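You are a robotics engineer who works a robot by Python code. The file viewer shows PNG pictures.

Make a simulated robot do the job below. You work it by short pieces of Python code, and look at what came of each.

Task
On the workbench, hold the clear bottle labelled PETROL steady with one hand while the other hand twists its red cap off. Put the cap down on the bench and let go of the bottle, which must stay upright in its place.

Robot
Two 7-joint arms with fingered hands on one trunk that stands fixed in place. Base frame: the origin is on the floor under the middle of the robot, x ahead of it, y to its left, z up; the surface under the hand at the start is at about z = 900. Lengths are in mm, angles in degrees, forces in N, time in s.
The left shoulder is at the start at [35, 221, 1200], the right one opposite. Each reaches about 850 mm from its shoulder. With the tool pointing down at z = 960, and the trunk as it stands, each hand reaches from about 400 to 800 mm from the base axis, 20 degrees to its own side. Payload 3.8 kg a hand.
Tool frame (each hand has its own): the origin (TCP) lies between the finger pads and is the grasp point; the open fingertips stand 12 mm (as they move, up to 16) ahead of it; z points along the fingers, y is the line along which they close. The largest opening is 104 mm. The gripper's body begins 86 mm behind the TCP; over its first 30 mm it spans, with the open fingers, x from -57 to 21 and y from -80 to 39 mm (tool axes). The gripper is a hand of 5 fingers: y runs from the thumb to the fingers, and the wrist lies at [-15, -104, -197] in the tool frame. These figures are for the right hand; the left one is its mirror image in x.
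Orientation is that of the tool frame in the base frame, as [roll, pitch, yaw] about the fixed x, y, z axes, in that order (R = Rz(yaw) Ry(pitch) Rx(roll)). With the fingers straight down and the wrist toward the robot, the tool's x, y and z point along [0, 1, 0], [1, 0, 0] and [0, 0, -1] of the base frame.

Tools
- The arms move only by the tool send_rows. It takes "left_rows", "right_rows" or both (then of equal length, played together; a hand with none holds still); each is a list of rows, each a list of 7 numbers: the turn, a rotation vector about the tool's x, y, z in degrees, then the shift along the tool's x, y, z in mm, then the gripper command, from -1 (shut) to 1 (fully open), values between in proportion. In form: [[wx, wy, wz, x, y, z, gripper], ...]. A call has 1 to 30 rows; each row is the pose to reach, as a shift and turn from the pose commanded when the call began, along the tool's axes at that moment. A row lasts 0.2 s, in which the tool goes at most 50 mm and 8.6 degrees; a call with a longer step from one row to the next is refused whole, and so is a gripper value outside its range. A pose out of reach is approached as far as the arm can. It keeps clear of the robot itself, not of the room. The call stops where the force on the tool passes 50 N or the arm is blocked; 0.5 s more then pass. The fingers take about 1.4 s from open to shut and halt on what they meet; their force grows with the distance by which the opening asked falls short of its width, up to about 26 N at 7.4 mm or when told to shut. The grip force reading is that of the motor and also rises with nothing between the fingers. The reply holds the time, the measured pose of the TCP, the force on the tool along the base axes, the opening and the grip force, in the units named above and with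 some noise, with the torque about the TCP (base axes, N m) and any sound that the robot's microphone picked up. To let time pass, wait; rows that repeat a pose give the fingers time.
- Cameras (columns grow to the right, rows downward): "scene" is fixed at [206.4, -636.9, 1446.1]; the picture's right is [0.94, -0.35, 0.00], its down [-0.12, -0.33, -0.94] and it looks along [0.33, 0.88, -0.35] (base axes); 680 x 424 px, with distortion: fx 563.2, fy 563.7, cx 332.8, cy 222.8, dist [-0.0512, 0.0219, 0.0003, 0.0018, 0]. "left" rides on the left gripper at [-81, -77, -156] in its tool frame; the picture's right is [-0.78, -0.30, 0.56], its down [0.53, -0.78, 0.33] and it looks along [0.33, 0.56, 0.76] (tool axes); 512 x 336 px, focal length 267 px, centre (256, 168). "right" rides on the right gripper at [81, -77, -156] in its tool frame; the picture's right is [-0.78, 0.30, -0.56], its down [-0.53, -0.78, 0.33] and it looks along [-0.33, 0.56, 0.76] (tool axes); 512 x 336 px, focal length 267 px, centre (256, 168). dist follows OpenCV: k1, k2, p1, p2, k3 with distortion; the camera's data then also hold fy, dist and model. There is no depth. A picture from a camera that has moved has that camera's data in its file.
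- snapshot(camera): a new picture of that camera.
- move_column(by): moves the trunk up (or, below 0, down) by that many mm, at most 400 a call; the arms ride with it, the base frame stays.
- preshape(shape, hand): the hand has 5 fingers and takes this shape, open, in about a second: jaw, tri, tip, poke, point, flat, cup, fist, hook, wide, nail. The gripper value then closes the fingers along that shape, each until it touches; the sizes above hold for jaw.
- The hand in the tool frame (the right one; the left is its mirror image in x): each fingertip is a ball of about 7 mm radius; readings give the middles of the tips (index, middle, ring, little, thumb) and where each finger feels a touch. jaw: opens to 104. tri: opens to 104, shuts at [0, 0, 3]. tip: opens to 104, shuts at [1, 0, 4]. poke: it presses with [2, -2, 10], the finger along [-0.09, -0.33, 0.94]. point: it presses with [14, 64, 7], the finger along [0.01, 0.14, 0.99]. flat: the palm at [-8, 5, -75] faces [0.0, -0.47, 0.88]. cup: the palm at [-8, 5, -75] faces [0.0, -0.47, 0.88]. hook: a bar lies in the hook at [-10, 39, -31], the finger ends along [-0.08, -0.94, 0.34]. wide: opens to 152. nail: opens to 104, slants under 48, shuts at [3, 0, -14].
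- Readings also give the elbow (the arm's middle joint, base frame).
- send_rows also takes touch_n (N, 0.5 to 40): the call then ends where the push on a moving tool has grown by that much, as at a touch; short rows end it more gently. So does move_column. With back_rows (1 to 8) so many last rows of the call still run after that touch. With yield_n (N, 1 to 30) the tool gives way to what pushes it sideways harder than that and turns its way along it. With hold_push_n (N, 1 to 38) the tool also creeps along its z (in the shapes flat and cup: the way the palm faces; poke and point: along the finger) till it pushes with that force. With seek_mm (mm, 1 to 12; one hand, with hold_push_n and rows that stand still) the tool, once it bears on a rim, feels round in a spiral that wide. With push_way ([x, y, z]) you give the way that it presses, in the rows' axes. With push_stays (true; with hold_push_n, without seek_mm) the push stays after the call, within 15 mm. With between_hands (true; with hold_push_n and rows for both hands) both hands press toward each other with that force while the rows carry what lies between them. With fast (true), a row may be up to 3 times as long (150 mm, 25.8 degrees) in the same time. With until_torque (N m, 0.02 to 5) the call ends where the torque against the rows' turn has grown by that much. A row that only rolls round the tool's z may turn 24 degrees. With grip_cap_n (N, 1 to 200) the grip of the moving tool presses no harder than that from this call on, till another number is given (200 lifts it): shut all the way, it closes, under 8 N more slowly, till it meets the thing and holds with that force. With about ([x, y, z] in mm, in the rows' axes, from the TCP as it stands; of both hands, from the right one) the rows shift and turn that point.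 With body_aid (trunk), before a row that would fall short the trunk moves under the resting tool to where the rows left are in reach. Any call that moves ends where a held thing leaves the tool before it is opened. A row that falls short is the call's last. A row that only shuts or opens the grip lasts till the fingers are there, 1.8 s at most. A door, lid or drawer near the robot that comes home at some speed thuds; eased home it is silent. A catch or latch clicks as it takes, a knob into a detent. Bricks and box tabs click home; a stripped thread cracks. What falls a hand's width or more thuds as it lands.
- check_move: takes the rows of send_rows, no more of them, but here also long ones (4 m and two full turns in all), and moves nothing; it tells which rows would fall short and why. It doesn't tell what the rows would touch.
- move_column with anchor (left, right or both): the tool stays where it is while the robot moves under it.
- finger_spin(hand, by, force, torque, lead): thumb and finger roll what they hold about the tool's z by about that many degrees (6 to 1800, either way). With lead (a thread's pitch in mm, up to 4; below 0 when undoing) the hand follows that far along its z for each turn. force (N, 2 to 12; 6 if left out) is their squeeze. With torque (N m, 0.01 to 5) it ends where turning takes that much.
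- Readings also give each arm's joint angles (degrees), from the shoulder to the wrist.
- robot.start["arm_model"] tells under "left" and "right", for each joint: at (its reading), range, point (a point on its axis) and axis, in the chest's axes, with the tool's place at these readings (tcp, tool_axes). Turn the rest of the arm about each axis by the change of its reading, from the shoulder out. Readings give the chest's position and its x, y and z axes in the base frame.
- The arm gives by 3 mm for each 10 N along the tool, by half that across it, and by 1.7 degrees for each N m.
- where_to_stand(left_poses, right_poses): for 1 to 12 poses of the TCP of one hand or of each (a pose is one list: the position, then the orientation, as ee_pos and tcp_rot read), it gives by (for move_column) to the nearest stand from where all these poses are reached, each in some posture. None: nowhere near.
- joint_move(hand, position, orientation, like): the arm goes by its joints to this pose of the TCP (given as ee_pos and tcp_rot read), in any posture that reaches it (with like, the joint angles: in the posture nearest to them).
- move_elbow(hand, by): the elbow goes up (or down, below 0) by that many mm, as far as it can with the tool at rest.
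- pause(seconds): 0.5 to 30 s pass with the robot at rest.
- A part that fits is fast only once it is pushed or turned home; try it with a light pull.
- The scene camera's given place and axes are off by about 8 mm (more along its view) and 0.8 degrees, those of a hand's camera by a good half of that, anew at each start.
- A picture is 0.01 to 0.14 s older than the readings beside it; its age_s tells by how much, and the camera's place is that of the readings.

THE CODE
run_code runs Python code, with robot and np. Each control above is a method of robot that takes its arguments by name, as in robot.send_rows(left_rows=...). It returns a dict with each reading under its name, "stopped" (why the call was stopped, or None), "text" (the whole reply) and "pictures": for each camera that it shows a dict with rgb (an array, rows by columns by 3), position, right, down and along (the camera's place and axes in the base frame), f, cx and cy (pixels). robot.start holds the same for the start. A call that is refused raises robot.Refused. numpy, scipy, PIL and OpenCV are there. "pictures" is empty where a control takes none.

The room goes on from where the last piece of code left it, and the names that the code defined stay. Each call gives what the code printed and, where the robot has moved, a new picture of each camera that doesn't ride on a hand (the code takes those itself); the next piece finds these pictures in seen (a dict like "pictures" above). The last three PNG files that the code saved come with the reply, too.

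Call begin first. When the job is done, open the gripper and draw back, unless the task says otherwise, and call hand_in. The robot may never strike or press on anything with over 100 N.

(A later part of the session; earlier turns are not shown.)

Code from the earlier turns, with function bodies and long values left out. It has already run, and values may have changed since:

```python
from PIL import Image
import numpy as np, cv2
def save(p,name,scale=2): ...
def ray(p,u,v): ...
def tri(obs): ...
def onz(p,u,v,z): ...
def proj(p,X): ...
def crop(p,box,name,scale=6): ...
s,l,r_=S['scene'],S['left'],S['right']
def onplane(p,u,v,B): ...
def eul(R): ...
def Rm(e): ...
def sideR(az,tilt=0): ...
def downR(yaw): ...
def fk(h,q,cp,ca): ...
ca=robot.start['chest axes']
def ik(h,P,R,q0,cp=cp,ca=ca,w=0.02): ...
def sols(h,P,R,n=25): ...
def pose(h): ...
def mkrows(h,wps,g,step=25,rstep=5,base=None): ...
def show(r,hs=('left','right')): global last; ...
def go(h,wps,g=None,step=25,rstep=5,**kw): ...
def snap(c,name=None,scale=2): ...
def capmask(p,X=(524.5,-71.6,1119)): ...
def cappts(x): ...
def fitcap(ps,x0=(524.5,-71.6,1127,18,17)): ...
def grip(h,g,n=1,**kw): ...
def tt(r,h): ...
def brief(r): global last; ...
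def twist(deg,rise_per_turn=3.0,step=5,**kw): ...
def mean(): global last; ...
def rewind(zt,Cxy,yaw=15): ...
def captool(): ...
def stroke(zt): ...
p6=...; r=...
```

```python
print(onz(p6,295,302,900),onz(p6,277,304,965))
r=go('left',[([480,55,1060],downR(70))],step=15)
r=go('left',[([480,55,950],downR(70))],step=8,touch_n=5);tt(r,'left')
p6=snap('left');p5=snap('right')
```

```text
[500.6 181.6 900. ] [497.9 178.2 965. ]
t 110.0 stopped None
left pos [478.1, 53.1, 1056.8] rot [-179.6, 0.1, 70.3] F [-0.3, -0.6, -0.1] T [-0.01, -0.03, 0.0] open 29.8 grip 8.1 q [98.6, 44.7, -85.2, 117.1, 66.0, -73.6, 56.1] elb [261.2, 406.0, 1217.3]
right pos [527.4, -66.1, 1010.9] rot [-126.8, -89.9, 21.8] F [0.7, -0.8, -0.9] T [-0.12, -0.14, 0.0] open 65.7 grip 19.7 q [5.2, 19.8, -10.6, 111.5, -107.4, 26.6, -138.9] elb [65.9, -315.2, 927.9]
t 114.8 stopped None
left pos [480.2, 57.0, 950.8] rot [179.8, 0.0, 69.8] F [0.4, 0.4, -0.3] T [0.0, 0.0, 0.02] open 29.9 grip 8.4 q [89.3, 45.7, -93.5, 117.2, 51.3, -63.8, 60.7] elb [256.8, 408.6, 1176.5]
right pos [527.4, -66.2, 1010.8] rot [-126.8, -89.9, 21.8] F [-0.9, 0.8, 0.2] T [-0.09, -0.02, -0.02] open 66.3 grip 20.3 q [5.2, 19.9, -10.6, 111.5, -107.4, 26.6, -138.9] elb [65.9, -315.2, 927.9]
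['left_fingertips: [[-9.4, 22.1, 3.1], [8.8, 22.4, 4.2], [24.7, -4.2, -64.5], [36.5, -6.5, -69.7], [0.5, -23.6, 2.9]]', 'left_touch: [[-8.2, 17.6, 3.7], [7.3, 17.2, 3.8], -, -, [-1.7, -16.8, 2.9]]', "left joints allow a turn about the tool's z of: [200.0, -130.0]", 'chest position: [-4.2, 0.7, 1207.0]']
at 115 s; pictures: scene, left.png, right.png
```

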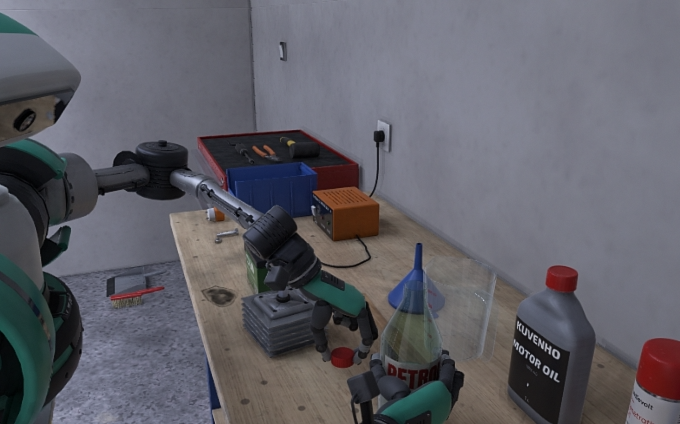

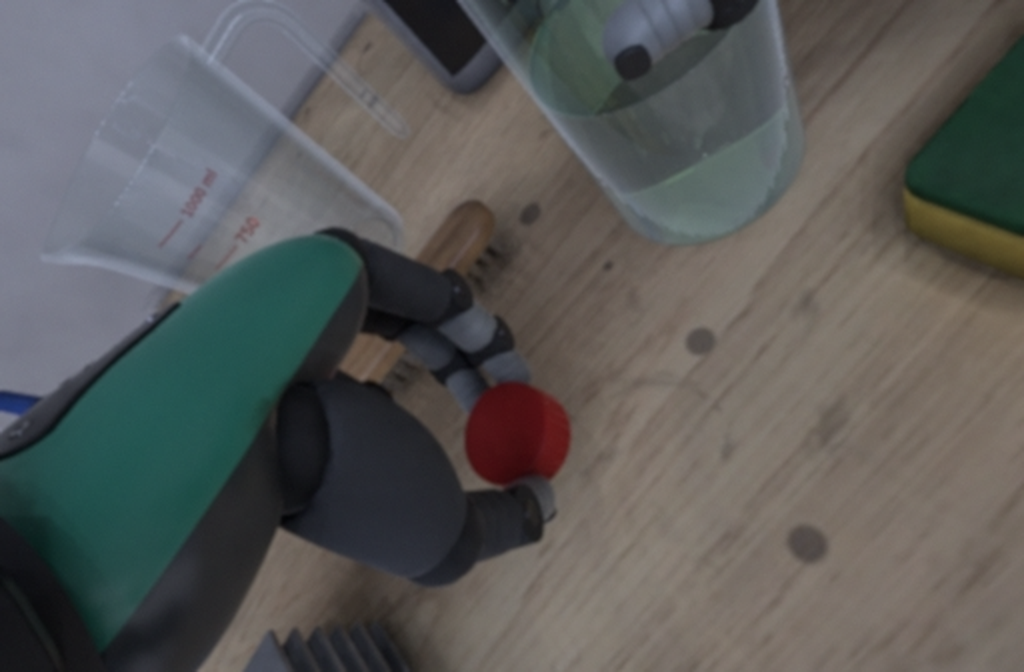

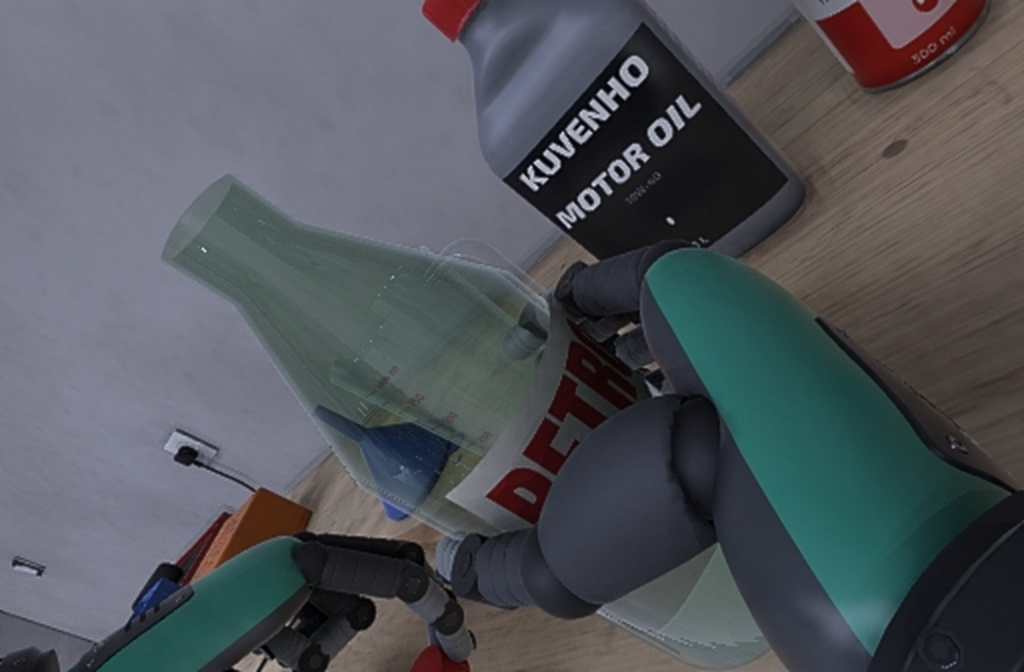

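```python
rows=[[0,0,0,0,0,z,-1] for z in [5,10,15,20,24]+list(np.arange(25,49,1.0))]
rows=[[float(x) for x in r_] for r_ in rows]
r=robot.send_rows(left_rows=rows,touch_n=3);brief(r);mean();tt(r,'left')
p6=snap('left');p7=robot.snapshot(camera='scene')['pictures']['scene'];crop(p7,(290,310,400,410),'a.png',7)
```

```text
t 120.0 stopped in row 23 (left hand): the force on the tool changed by as much as was asked; the commanded pose now lies on the row's line, as far along as the tool got L [481.5, 58.3, 913.0] yaw 69.8 F [-0.1, -0.2, 0.5] T [0.02, 0.0, -0.05] op 31.3 8.2 | R F [0.3, 0.8, -0.4] T [-0.08, -0.09, -0.02]
  mean ['left_wrist_force: [-1.0, 0.7, 0.8]', 'left_mean force: [0.39, 0.3, 0.94]', 'right_wrist_force: [-0.2, 0.3, 0.0]', 'right_mean force: [-0.46, 0.58, 0.8]'] [481.5, 58.3, 913.0]
['left_fingertips: [[-7.9, 22.5, 3.7], [9.4, 22.0, 3.5], [24.7, -4.2, -64.5], [36.5, -6.5, -69.7], [0.5, -23.6, 2.9]]', 'left_touch: [[-7.2, 17.6, 3.8], [7.5, 17.2, 2.9], -, -, [-1.5, -18.1, 3.1]]', "left joints allow a turn about the tool's z of: [200.0, -130.0]", 'chest position: [-4.4, 0.7, 1207.0]', "stopped in row 23 (left hand): the force on the tool changed by as much as was asked; the commanded pose now lies on the row's line, as far along as the tool got"]
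at 121 s; pictures: scene, left.png, a.png
```

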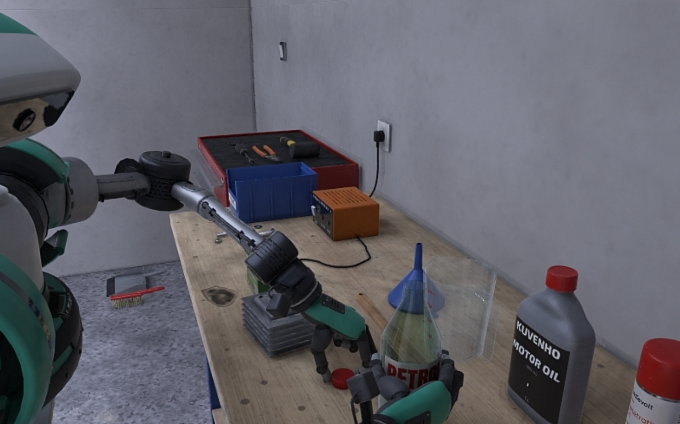

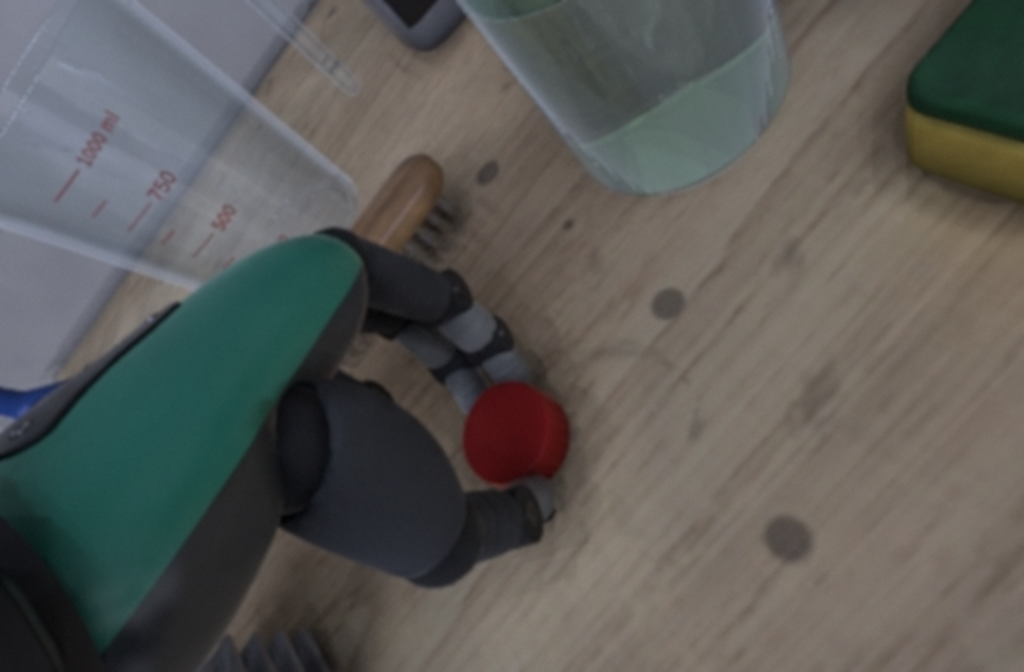

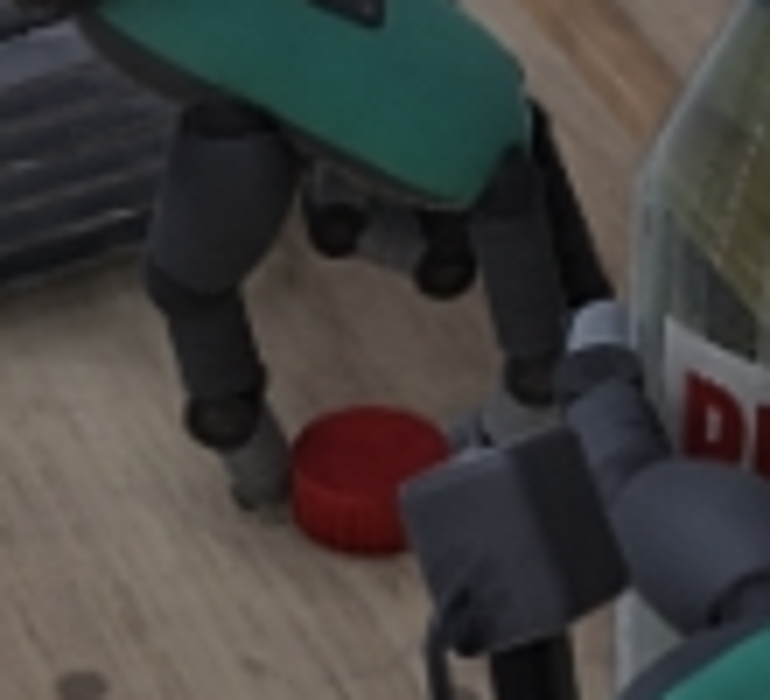

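```python
r=grip('left',-0.2);r=grip('left',0.15);tt(r,'left')
P,R=pose('left')
r=go('left',[(P+[0,0,40],R)],step=6)
p6=snap('left','l1.png')
r=go('left',[([470,70,1100],R)],step=20)
p6=snap('left','l2.png')
```

```text
t 122.5 stopped None
left pos [481.5, 58.5, 912.8] rot [179.8, 0.0, 69.8] F [-0.1, -0.3, -0.8] T [-0.02, -0.01, 0.0] open 41.7 grip 0.1 q [84.8, 44.8, -95.3, 115.3, 45.6, -61.0, 62.2] elb [259.4, 407.1, 1163.0]
t 123.7 stopped None
left pos [481.6, 58.5, 912.7] rot [179.8, 0.0, 69.8] F [-0.5, -0.9, 0.8] T [-0.01, 0.01, 0.02] open 59.8 grip 0.1 q [84.8, 44.9, -95.3, 115.3, 45.5, -60.9, 62.2] elb [259.4, 407.1, 1163.0]
['left_mean force: [0.32, 0.02, 0.35]', 'left_fingertips: [[-8.5, 36.0, 3.6], [8.4, 37.1, 5.0], [24.5, -7.1, -56.5], [36.1, -8.0, -62.2], [0.6, -38.1, 3.0]]', 'left_touch: [-, [9.0, 35.5, 12.0], -, -, -]', "left joints allow a turn about the tool's z of: [200.0, -130.0]", 'chest position: [-4.4, 0.8, 1207.0]']
t 125.5 stopped None
left pos [483.1, 56.7, 950.4] rot [179.8, 0.0, 69.8] F [-0.5, -0.1, 0.0] T [0.0, -0.02, 0.0] open 60.2 grip 0.1 q [87.9, 45.5, -92.1, 116.8, 50.9, -64.3, 60.0] elb [260.4, 409.8, 1173.4]
right pos [527.4, -66.2, 1010.7] rot [-91.1, -89.8, -13.9] F [-0.1, 0.4, 1.1] T [-0.06, -0.05, 0.04] open 66.3 grip 19.8 q [5.2, 19.8, -10.6, 111.5, -107.5, 26.6, -138.8] elb [65.9, -315.2, 927.9]
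t 127.5 stopped None
left pos [469.0, 69.1, 1098.8] rot [179.8, 0.0, 69.8] F [-0.3, -0.8, 0.3] T [-0.01, 0.0, 0.0] open 60.2 grip 0.0 q [102.2, 48.0, -81.6, 119.0, 71.9, -76.5, 53.2] elb [248.6, 419.8, 1235.0]
right pos [527.3, -66.5, 1010.6] rot [-91.1, -89.8, -13.9] F [0.5, 0.9, 0.0] T [-0.06, -0.08, 0.0] open 66.3 grip 19.6 q [5.2, 19.9, -10.6, 111.4, -107.3, 26.5, -139.0] elb [65.9, -315.2, 927.9]
at 128 s; pictures: scene, l1.png, l2.png
```

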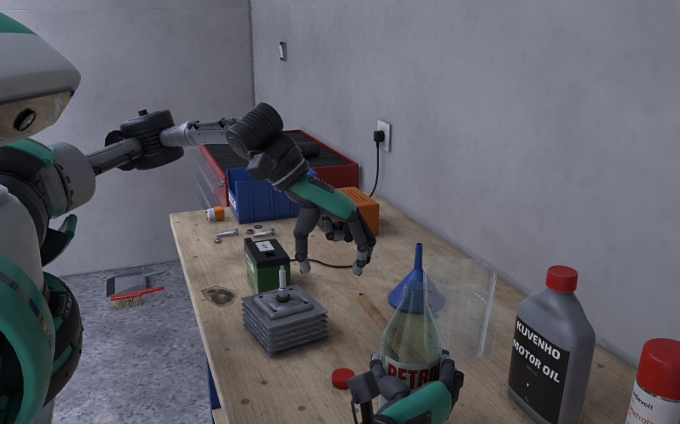

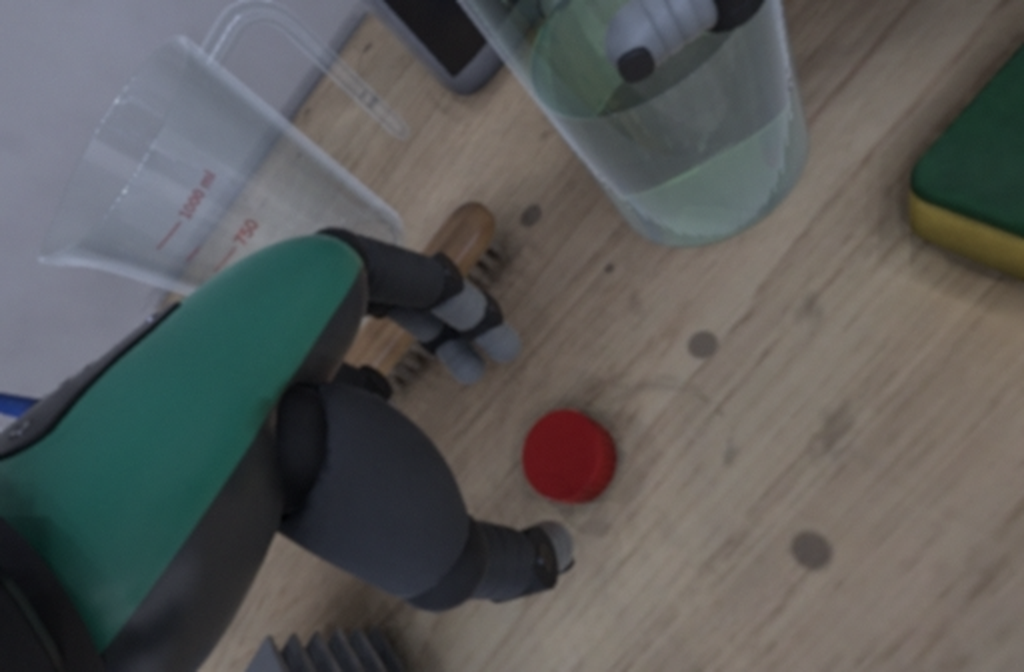

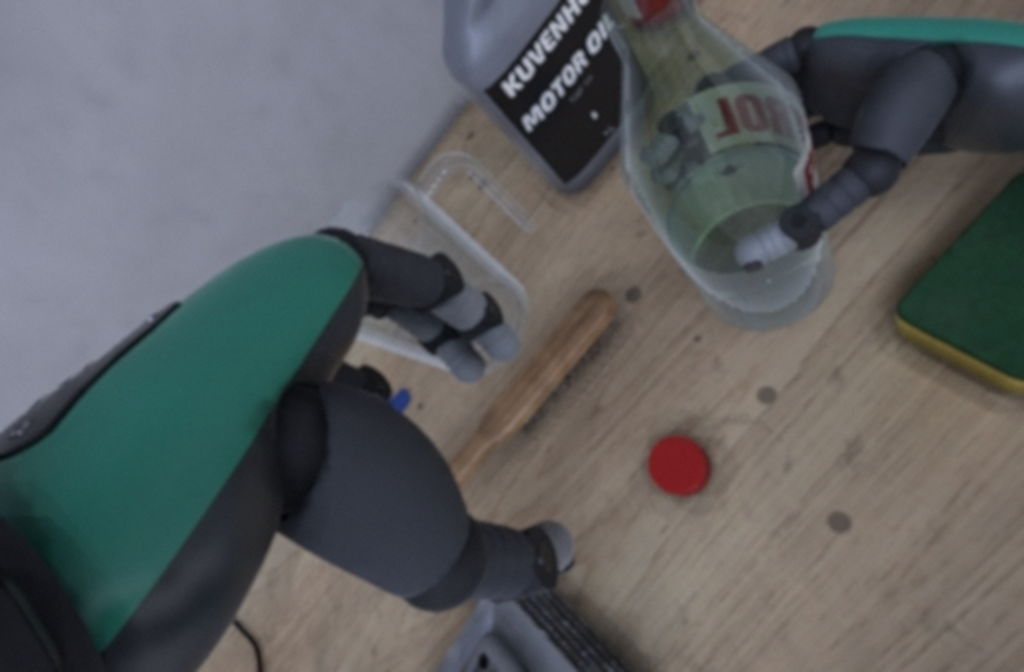

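```python
r=go('left',[([470,100,1230],R)],g=1,step=25)
r=grip('right',-1,4,grip_cap_n=8)
r=grip('right',-1,4,grip_cap_n=3)
r=grip('right',0.6)
r=grip('right',1,2);tt(r,'right')
p6=snap('left');p5=snap('right')
```

```text
t 129.2 stopped None
left pos [468.4, 100.2, 1230.6] rot [179.8, 0.0, 69.8] F [0.3, -0.2, -0.2] T [0.01, -0.01, 0.01] open 102.1 grip 0.0 q [112.8, 46.7, -72.1, 108.2, 86.4, -88.0, 42.9] elb [241.1, 412.2, 1281.0]
right pos [527.5, -66.3, 1010.6] rot [-91.1, -89.8, -13.9] F [-0.5, 0.8, 1.1] T [-0.03, 0.01, 0.03] open 66.3 grip 20.2 q [5.2, 19.9, -10.6, 111.3, -107.2, 26.5, -139.2] elb [66.1, -315.8, 927.2]
t 130.5 stopped None
right pos [527.6, -66.4, 1010.7] rot [-91.1, -89.8, -13.9] F [-0.5, 0.1, 0.2] T [-0.04, -0.04, 0.02] open 69.8 grip 8.6 q [5.2, 19.9, -10.6, 111.3, -107.1, 26.4, -139.2] elb [66.1, -315.8, 927.2]
t 131.7 stopped None
right pos [527.7, -66.4, 1010.6] rot [-168.8, -89.9, 63.7] F [1.2, -0.3, -0.4] T [-0.08, -0.13, 0.01] open 70.2 grip 2.9 q [5.2, 19.9, -10.7, 111.3, -107.0, 26.4, -139.4] elb [66.1, -315.8, 927.2]
t 133.3 stopped None
right pos [527.6, -66.4, 1010.7] rot [-89.6, -89.6, -15.4] F [0.2, 0.1, -0.4] T [0.01, 0.0, 0.01] open 83.2 grip 0.0 q [5.2, 19.9, -10.6, 111.3, -107.2, 26.5, -139.0] elb [66.1, -315.8, 927.2]
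t 134.4 stopped None
right pos [527.5, -66.4, 1010.6] rot [-89.6, -89.6, -15.4] F [-0.8, -0.7, -0.5] T [-0.01, 0.0, 0.0] open 101.1 grip 0.0 q [5.2, 19.9, -10.6, 111.3, -107.2, 26.5, -139.0] elb [66.1, -315.8, 927.2]
['right_mean force: [0.22, 0.02, 0.35]', 'right_fingertips: [[6.1, 57.1, 3.1], [-10.9, 59.2, 4.2], [-26.9, 59.0, -0.4], [-42.9, 57.3, -18.8], [0.2, -60.0, 1.9]]', "right joints allow a turn about the tool's z of: [340.0, 0.0]", 'chest position: [-6.6, -0.5, 1206.9]']
at 134 s; pictures: scene, left.png, right.png
```

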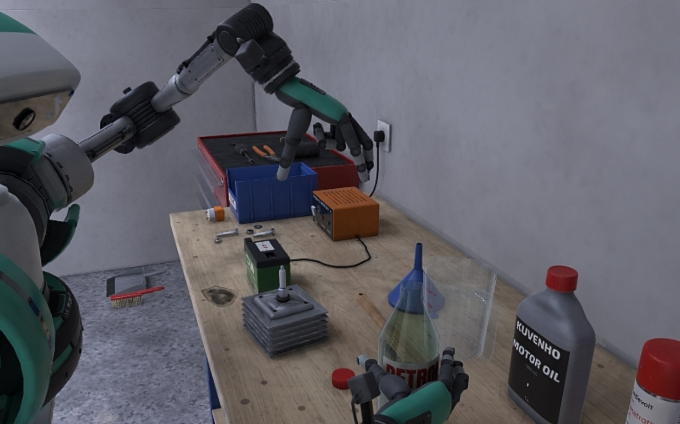

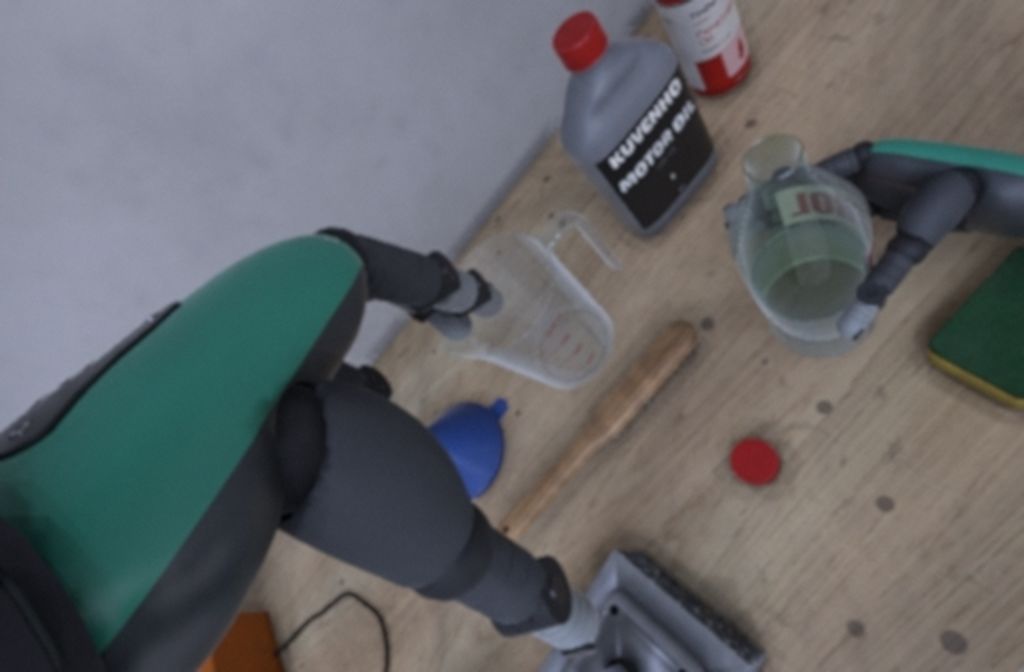

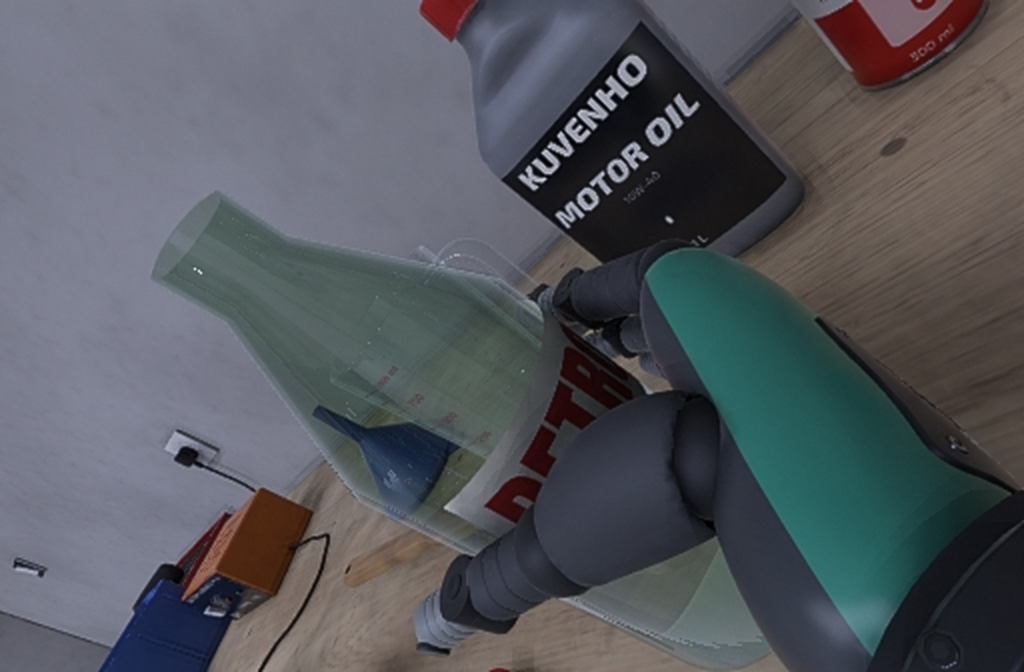

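```python
P,R=pose('right')
r=go('right',[(P-120*R[:,2],R)],step=6,touch_n=3)
p5=snap('right')
if r['stopped'] is None:
    r=go('right',[([470,-260,1130],R)],step=15)
robot.pause(seconds=2)
p6=snap('left');p7=snap('scene','s2.png')
W=Image.new('RGB',(1280,840))
for i,p in enumerate([s,p7]): W.paste(Image.fromarray(p['rgb']).crop((320,214,480,424)).resize((640,840),Image.BICUBIC),(640*i,0))
W.save('w.png')
```

```text
t 139.8 stopped None
left pos [468.6, 100.1, 1230.6] rot [179.8, 0.0, 69.8] F [0.5, 0.6, -0.9] T [0.03, 0.01, 0.01] open 102.1 grip 0.0 q [112.8, 46.7, -72.1, 108.1, 86.4, -88.0, 42.9] elb [241.1, 412.2, 1281.0]
right pos [495.0, -183.1, 1009.8] rot [-89.6, -89.6, -15.4] F [0.2, 0.2, -0.3] T [-0.02, 0.03, -0.02] open 101.1 grip 0.1 q [-5.5, 27.5, 6.9, 113.0, -80.5, 35.4, -156.3] elb [15.6, -358.0, 946.8]
t 142.2 stopped None
left pos [468.4, 100.0, 1230.7] rot [179.8, 0.0, 69.8] F [-0.4, 0.5, 0.4] T [0.02, 0.02, 0.01] open 102.1 grip 0.1 q [112.8, 46.7, -72.1, 108.1, 86.4, -88.0, 42.9] elb [241.1, 412.2, 1281.0]
right pos [472.1, -257.6, 1130.3] rot [-89.6, -89.6, -15.4] F [0.1, 0.3, -0.7] T [0.03, 0.0, 0.06] open 101.1 grip 0.0 q [-7.2, 40.2, 24.5, 120.7, -75.7, 42.4, -138.4] elb [17.4, -417.2, 988.1]
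at 144 s; pictures: scene, left.png, s2.png, w.png
```

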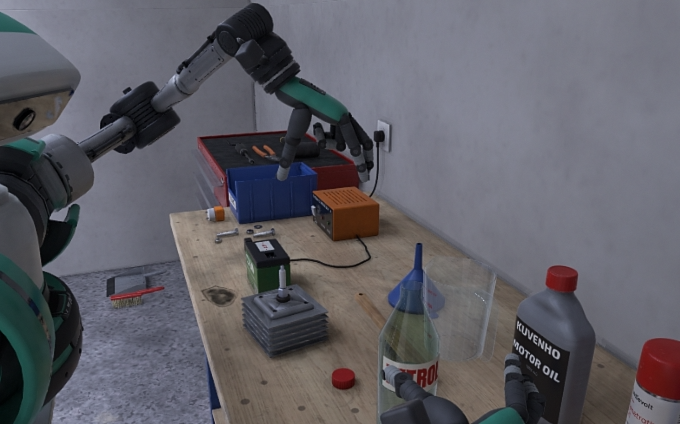

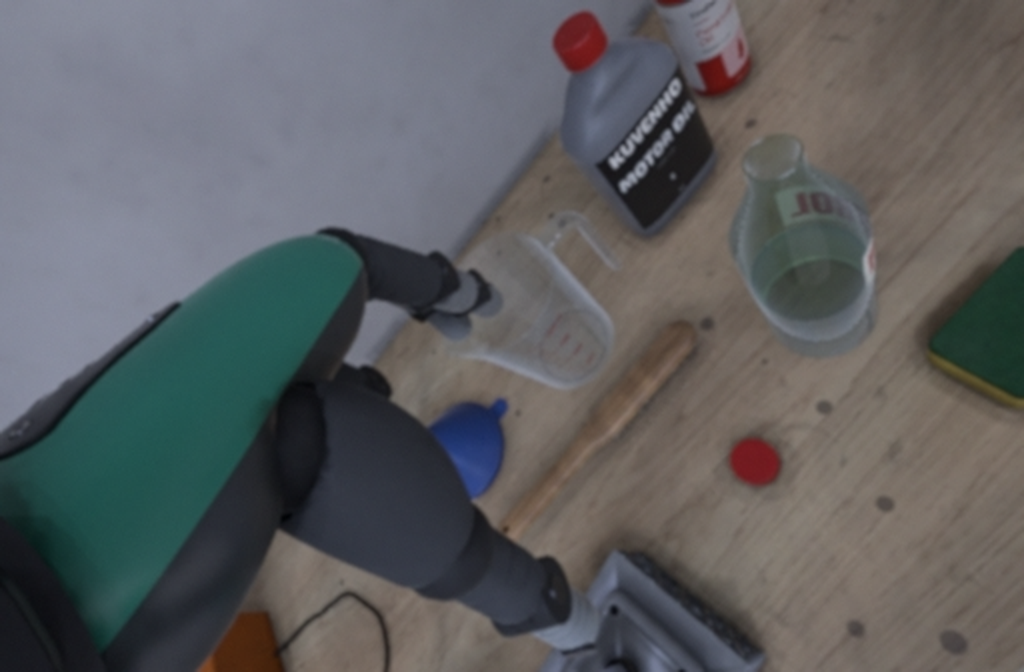

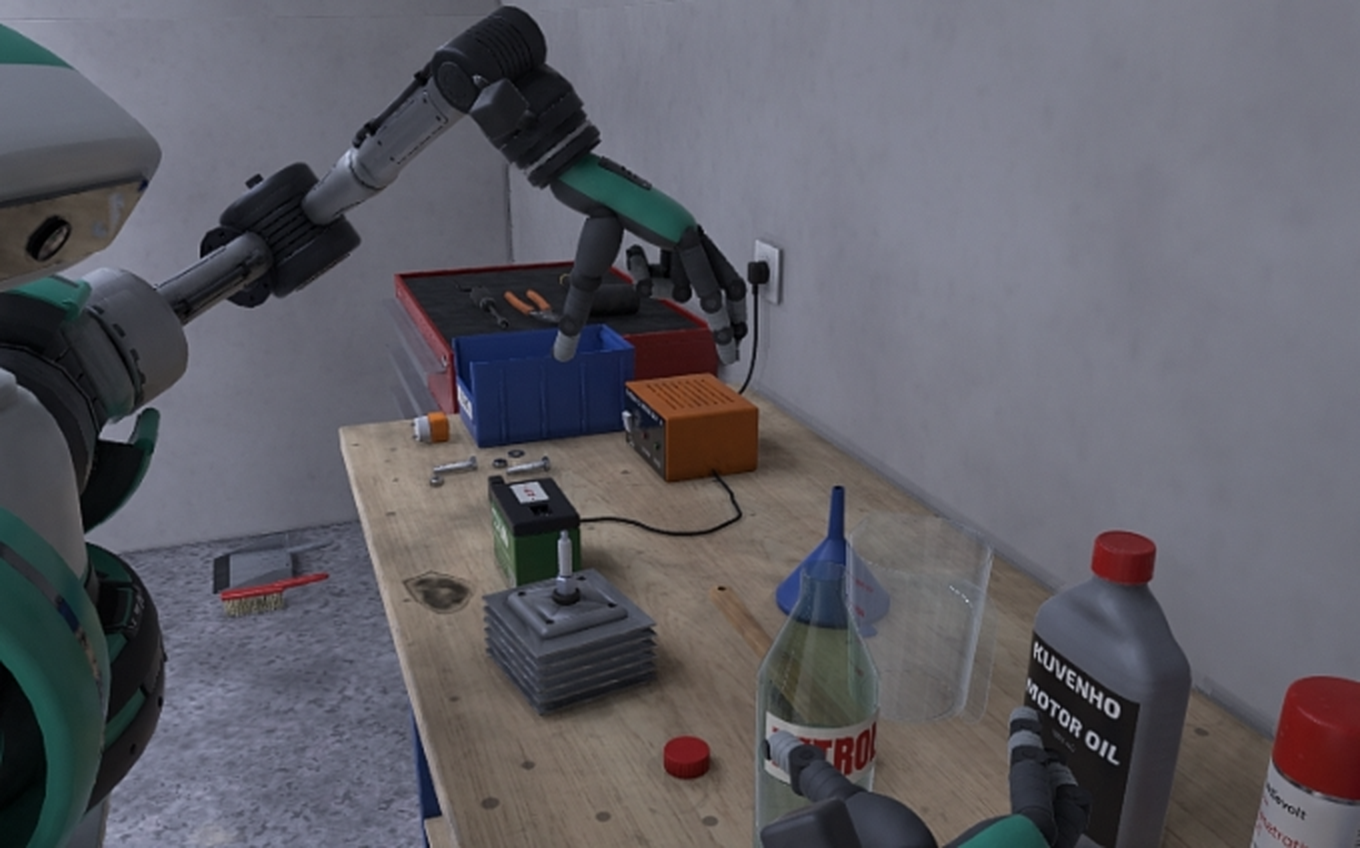

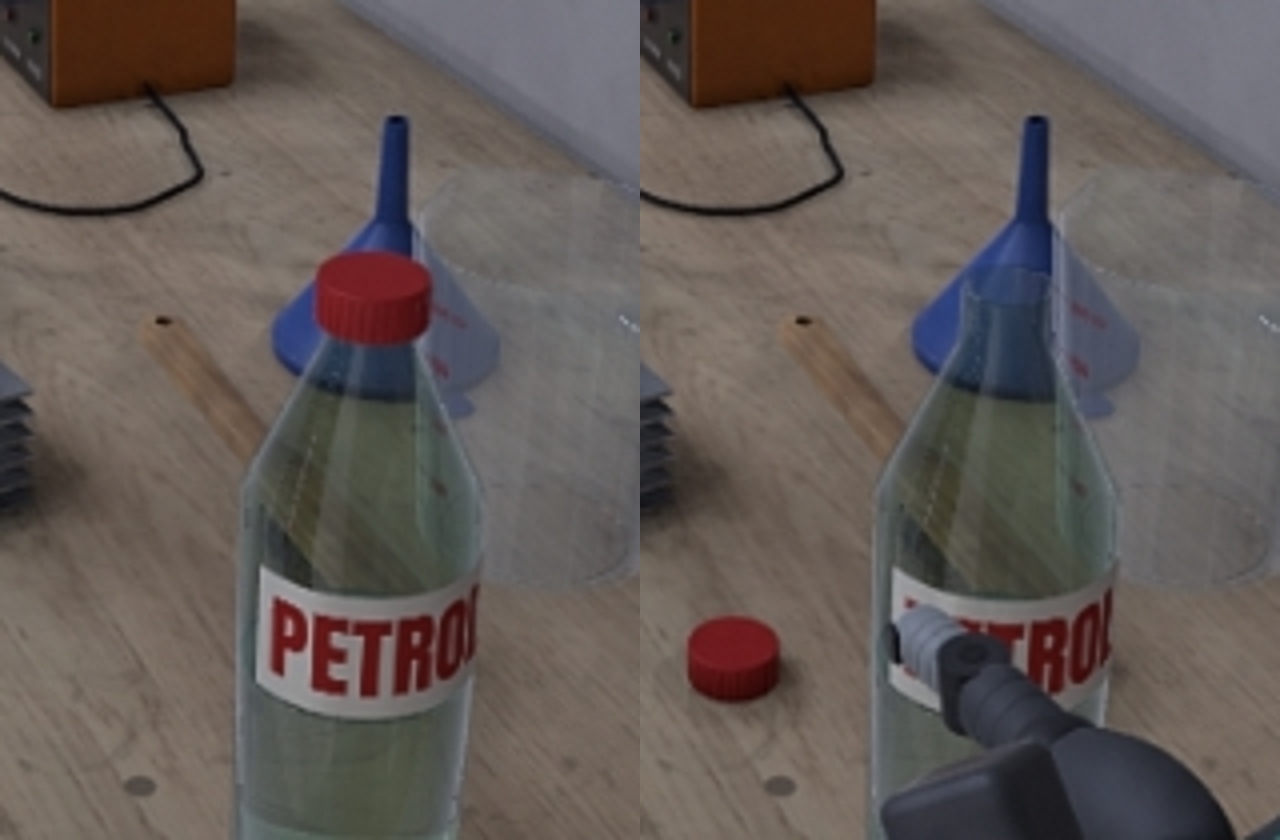

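Request:
hand_in()

```text
Handed in.
```

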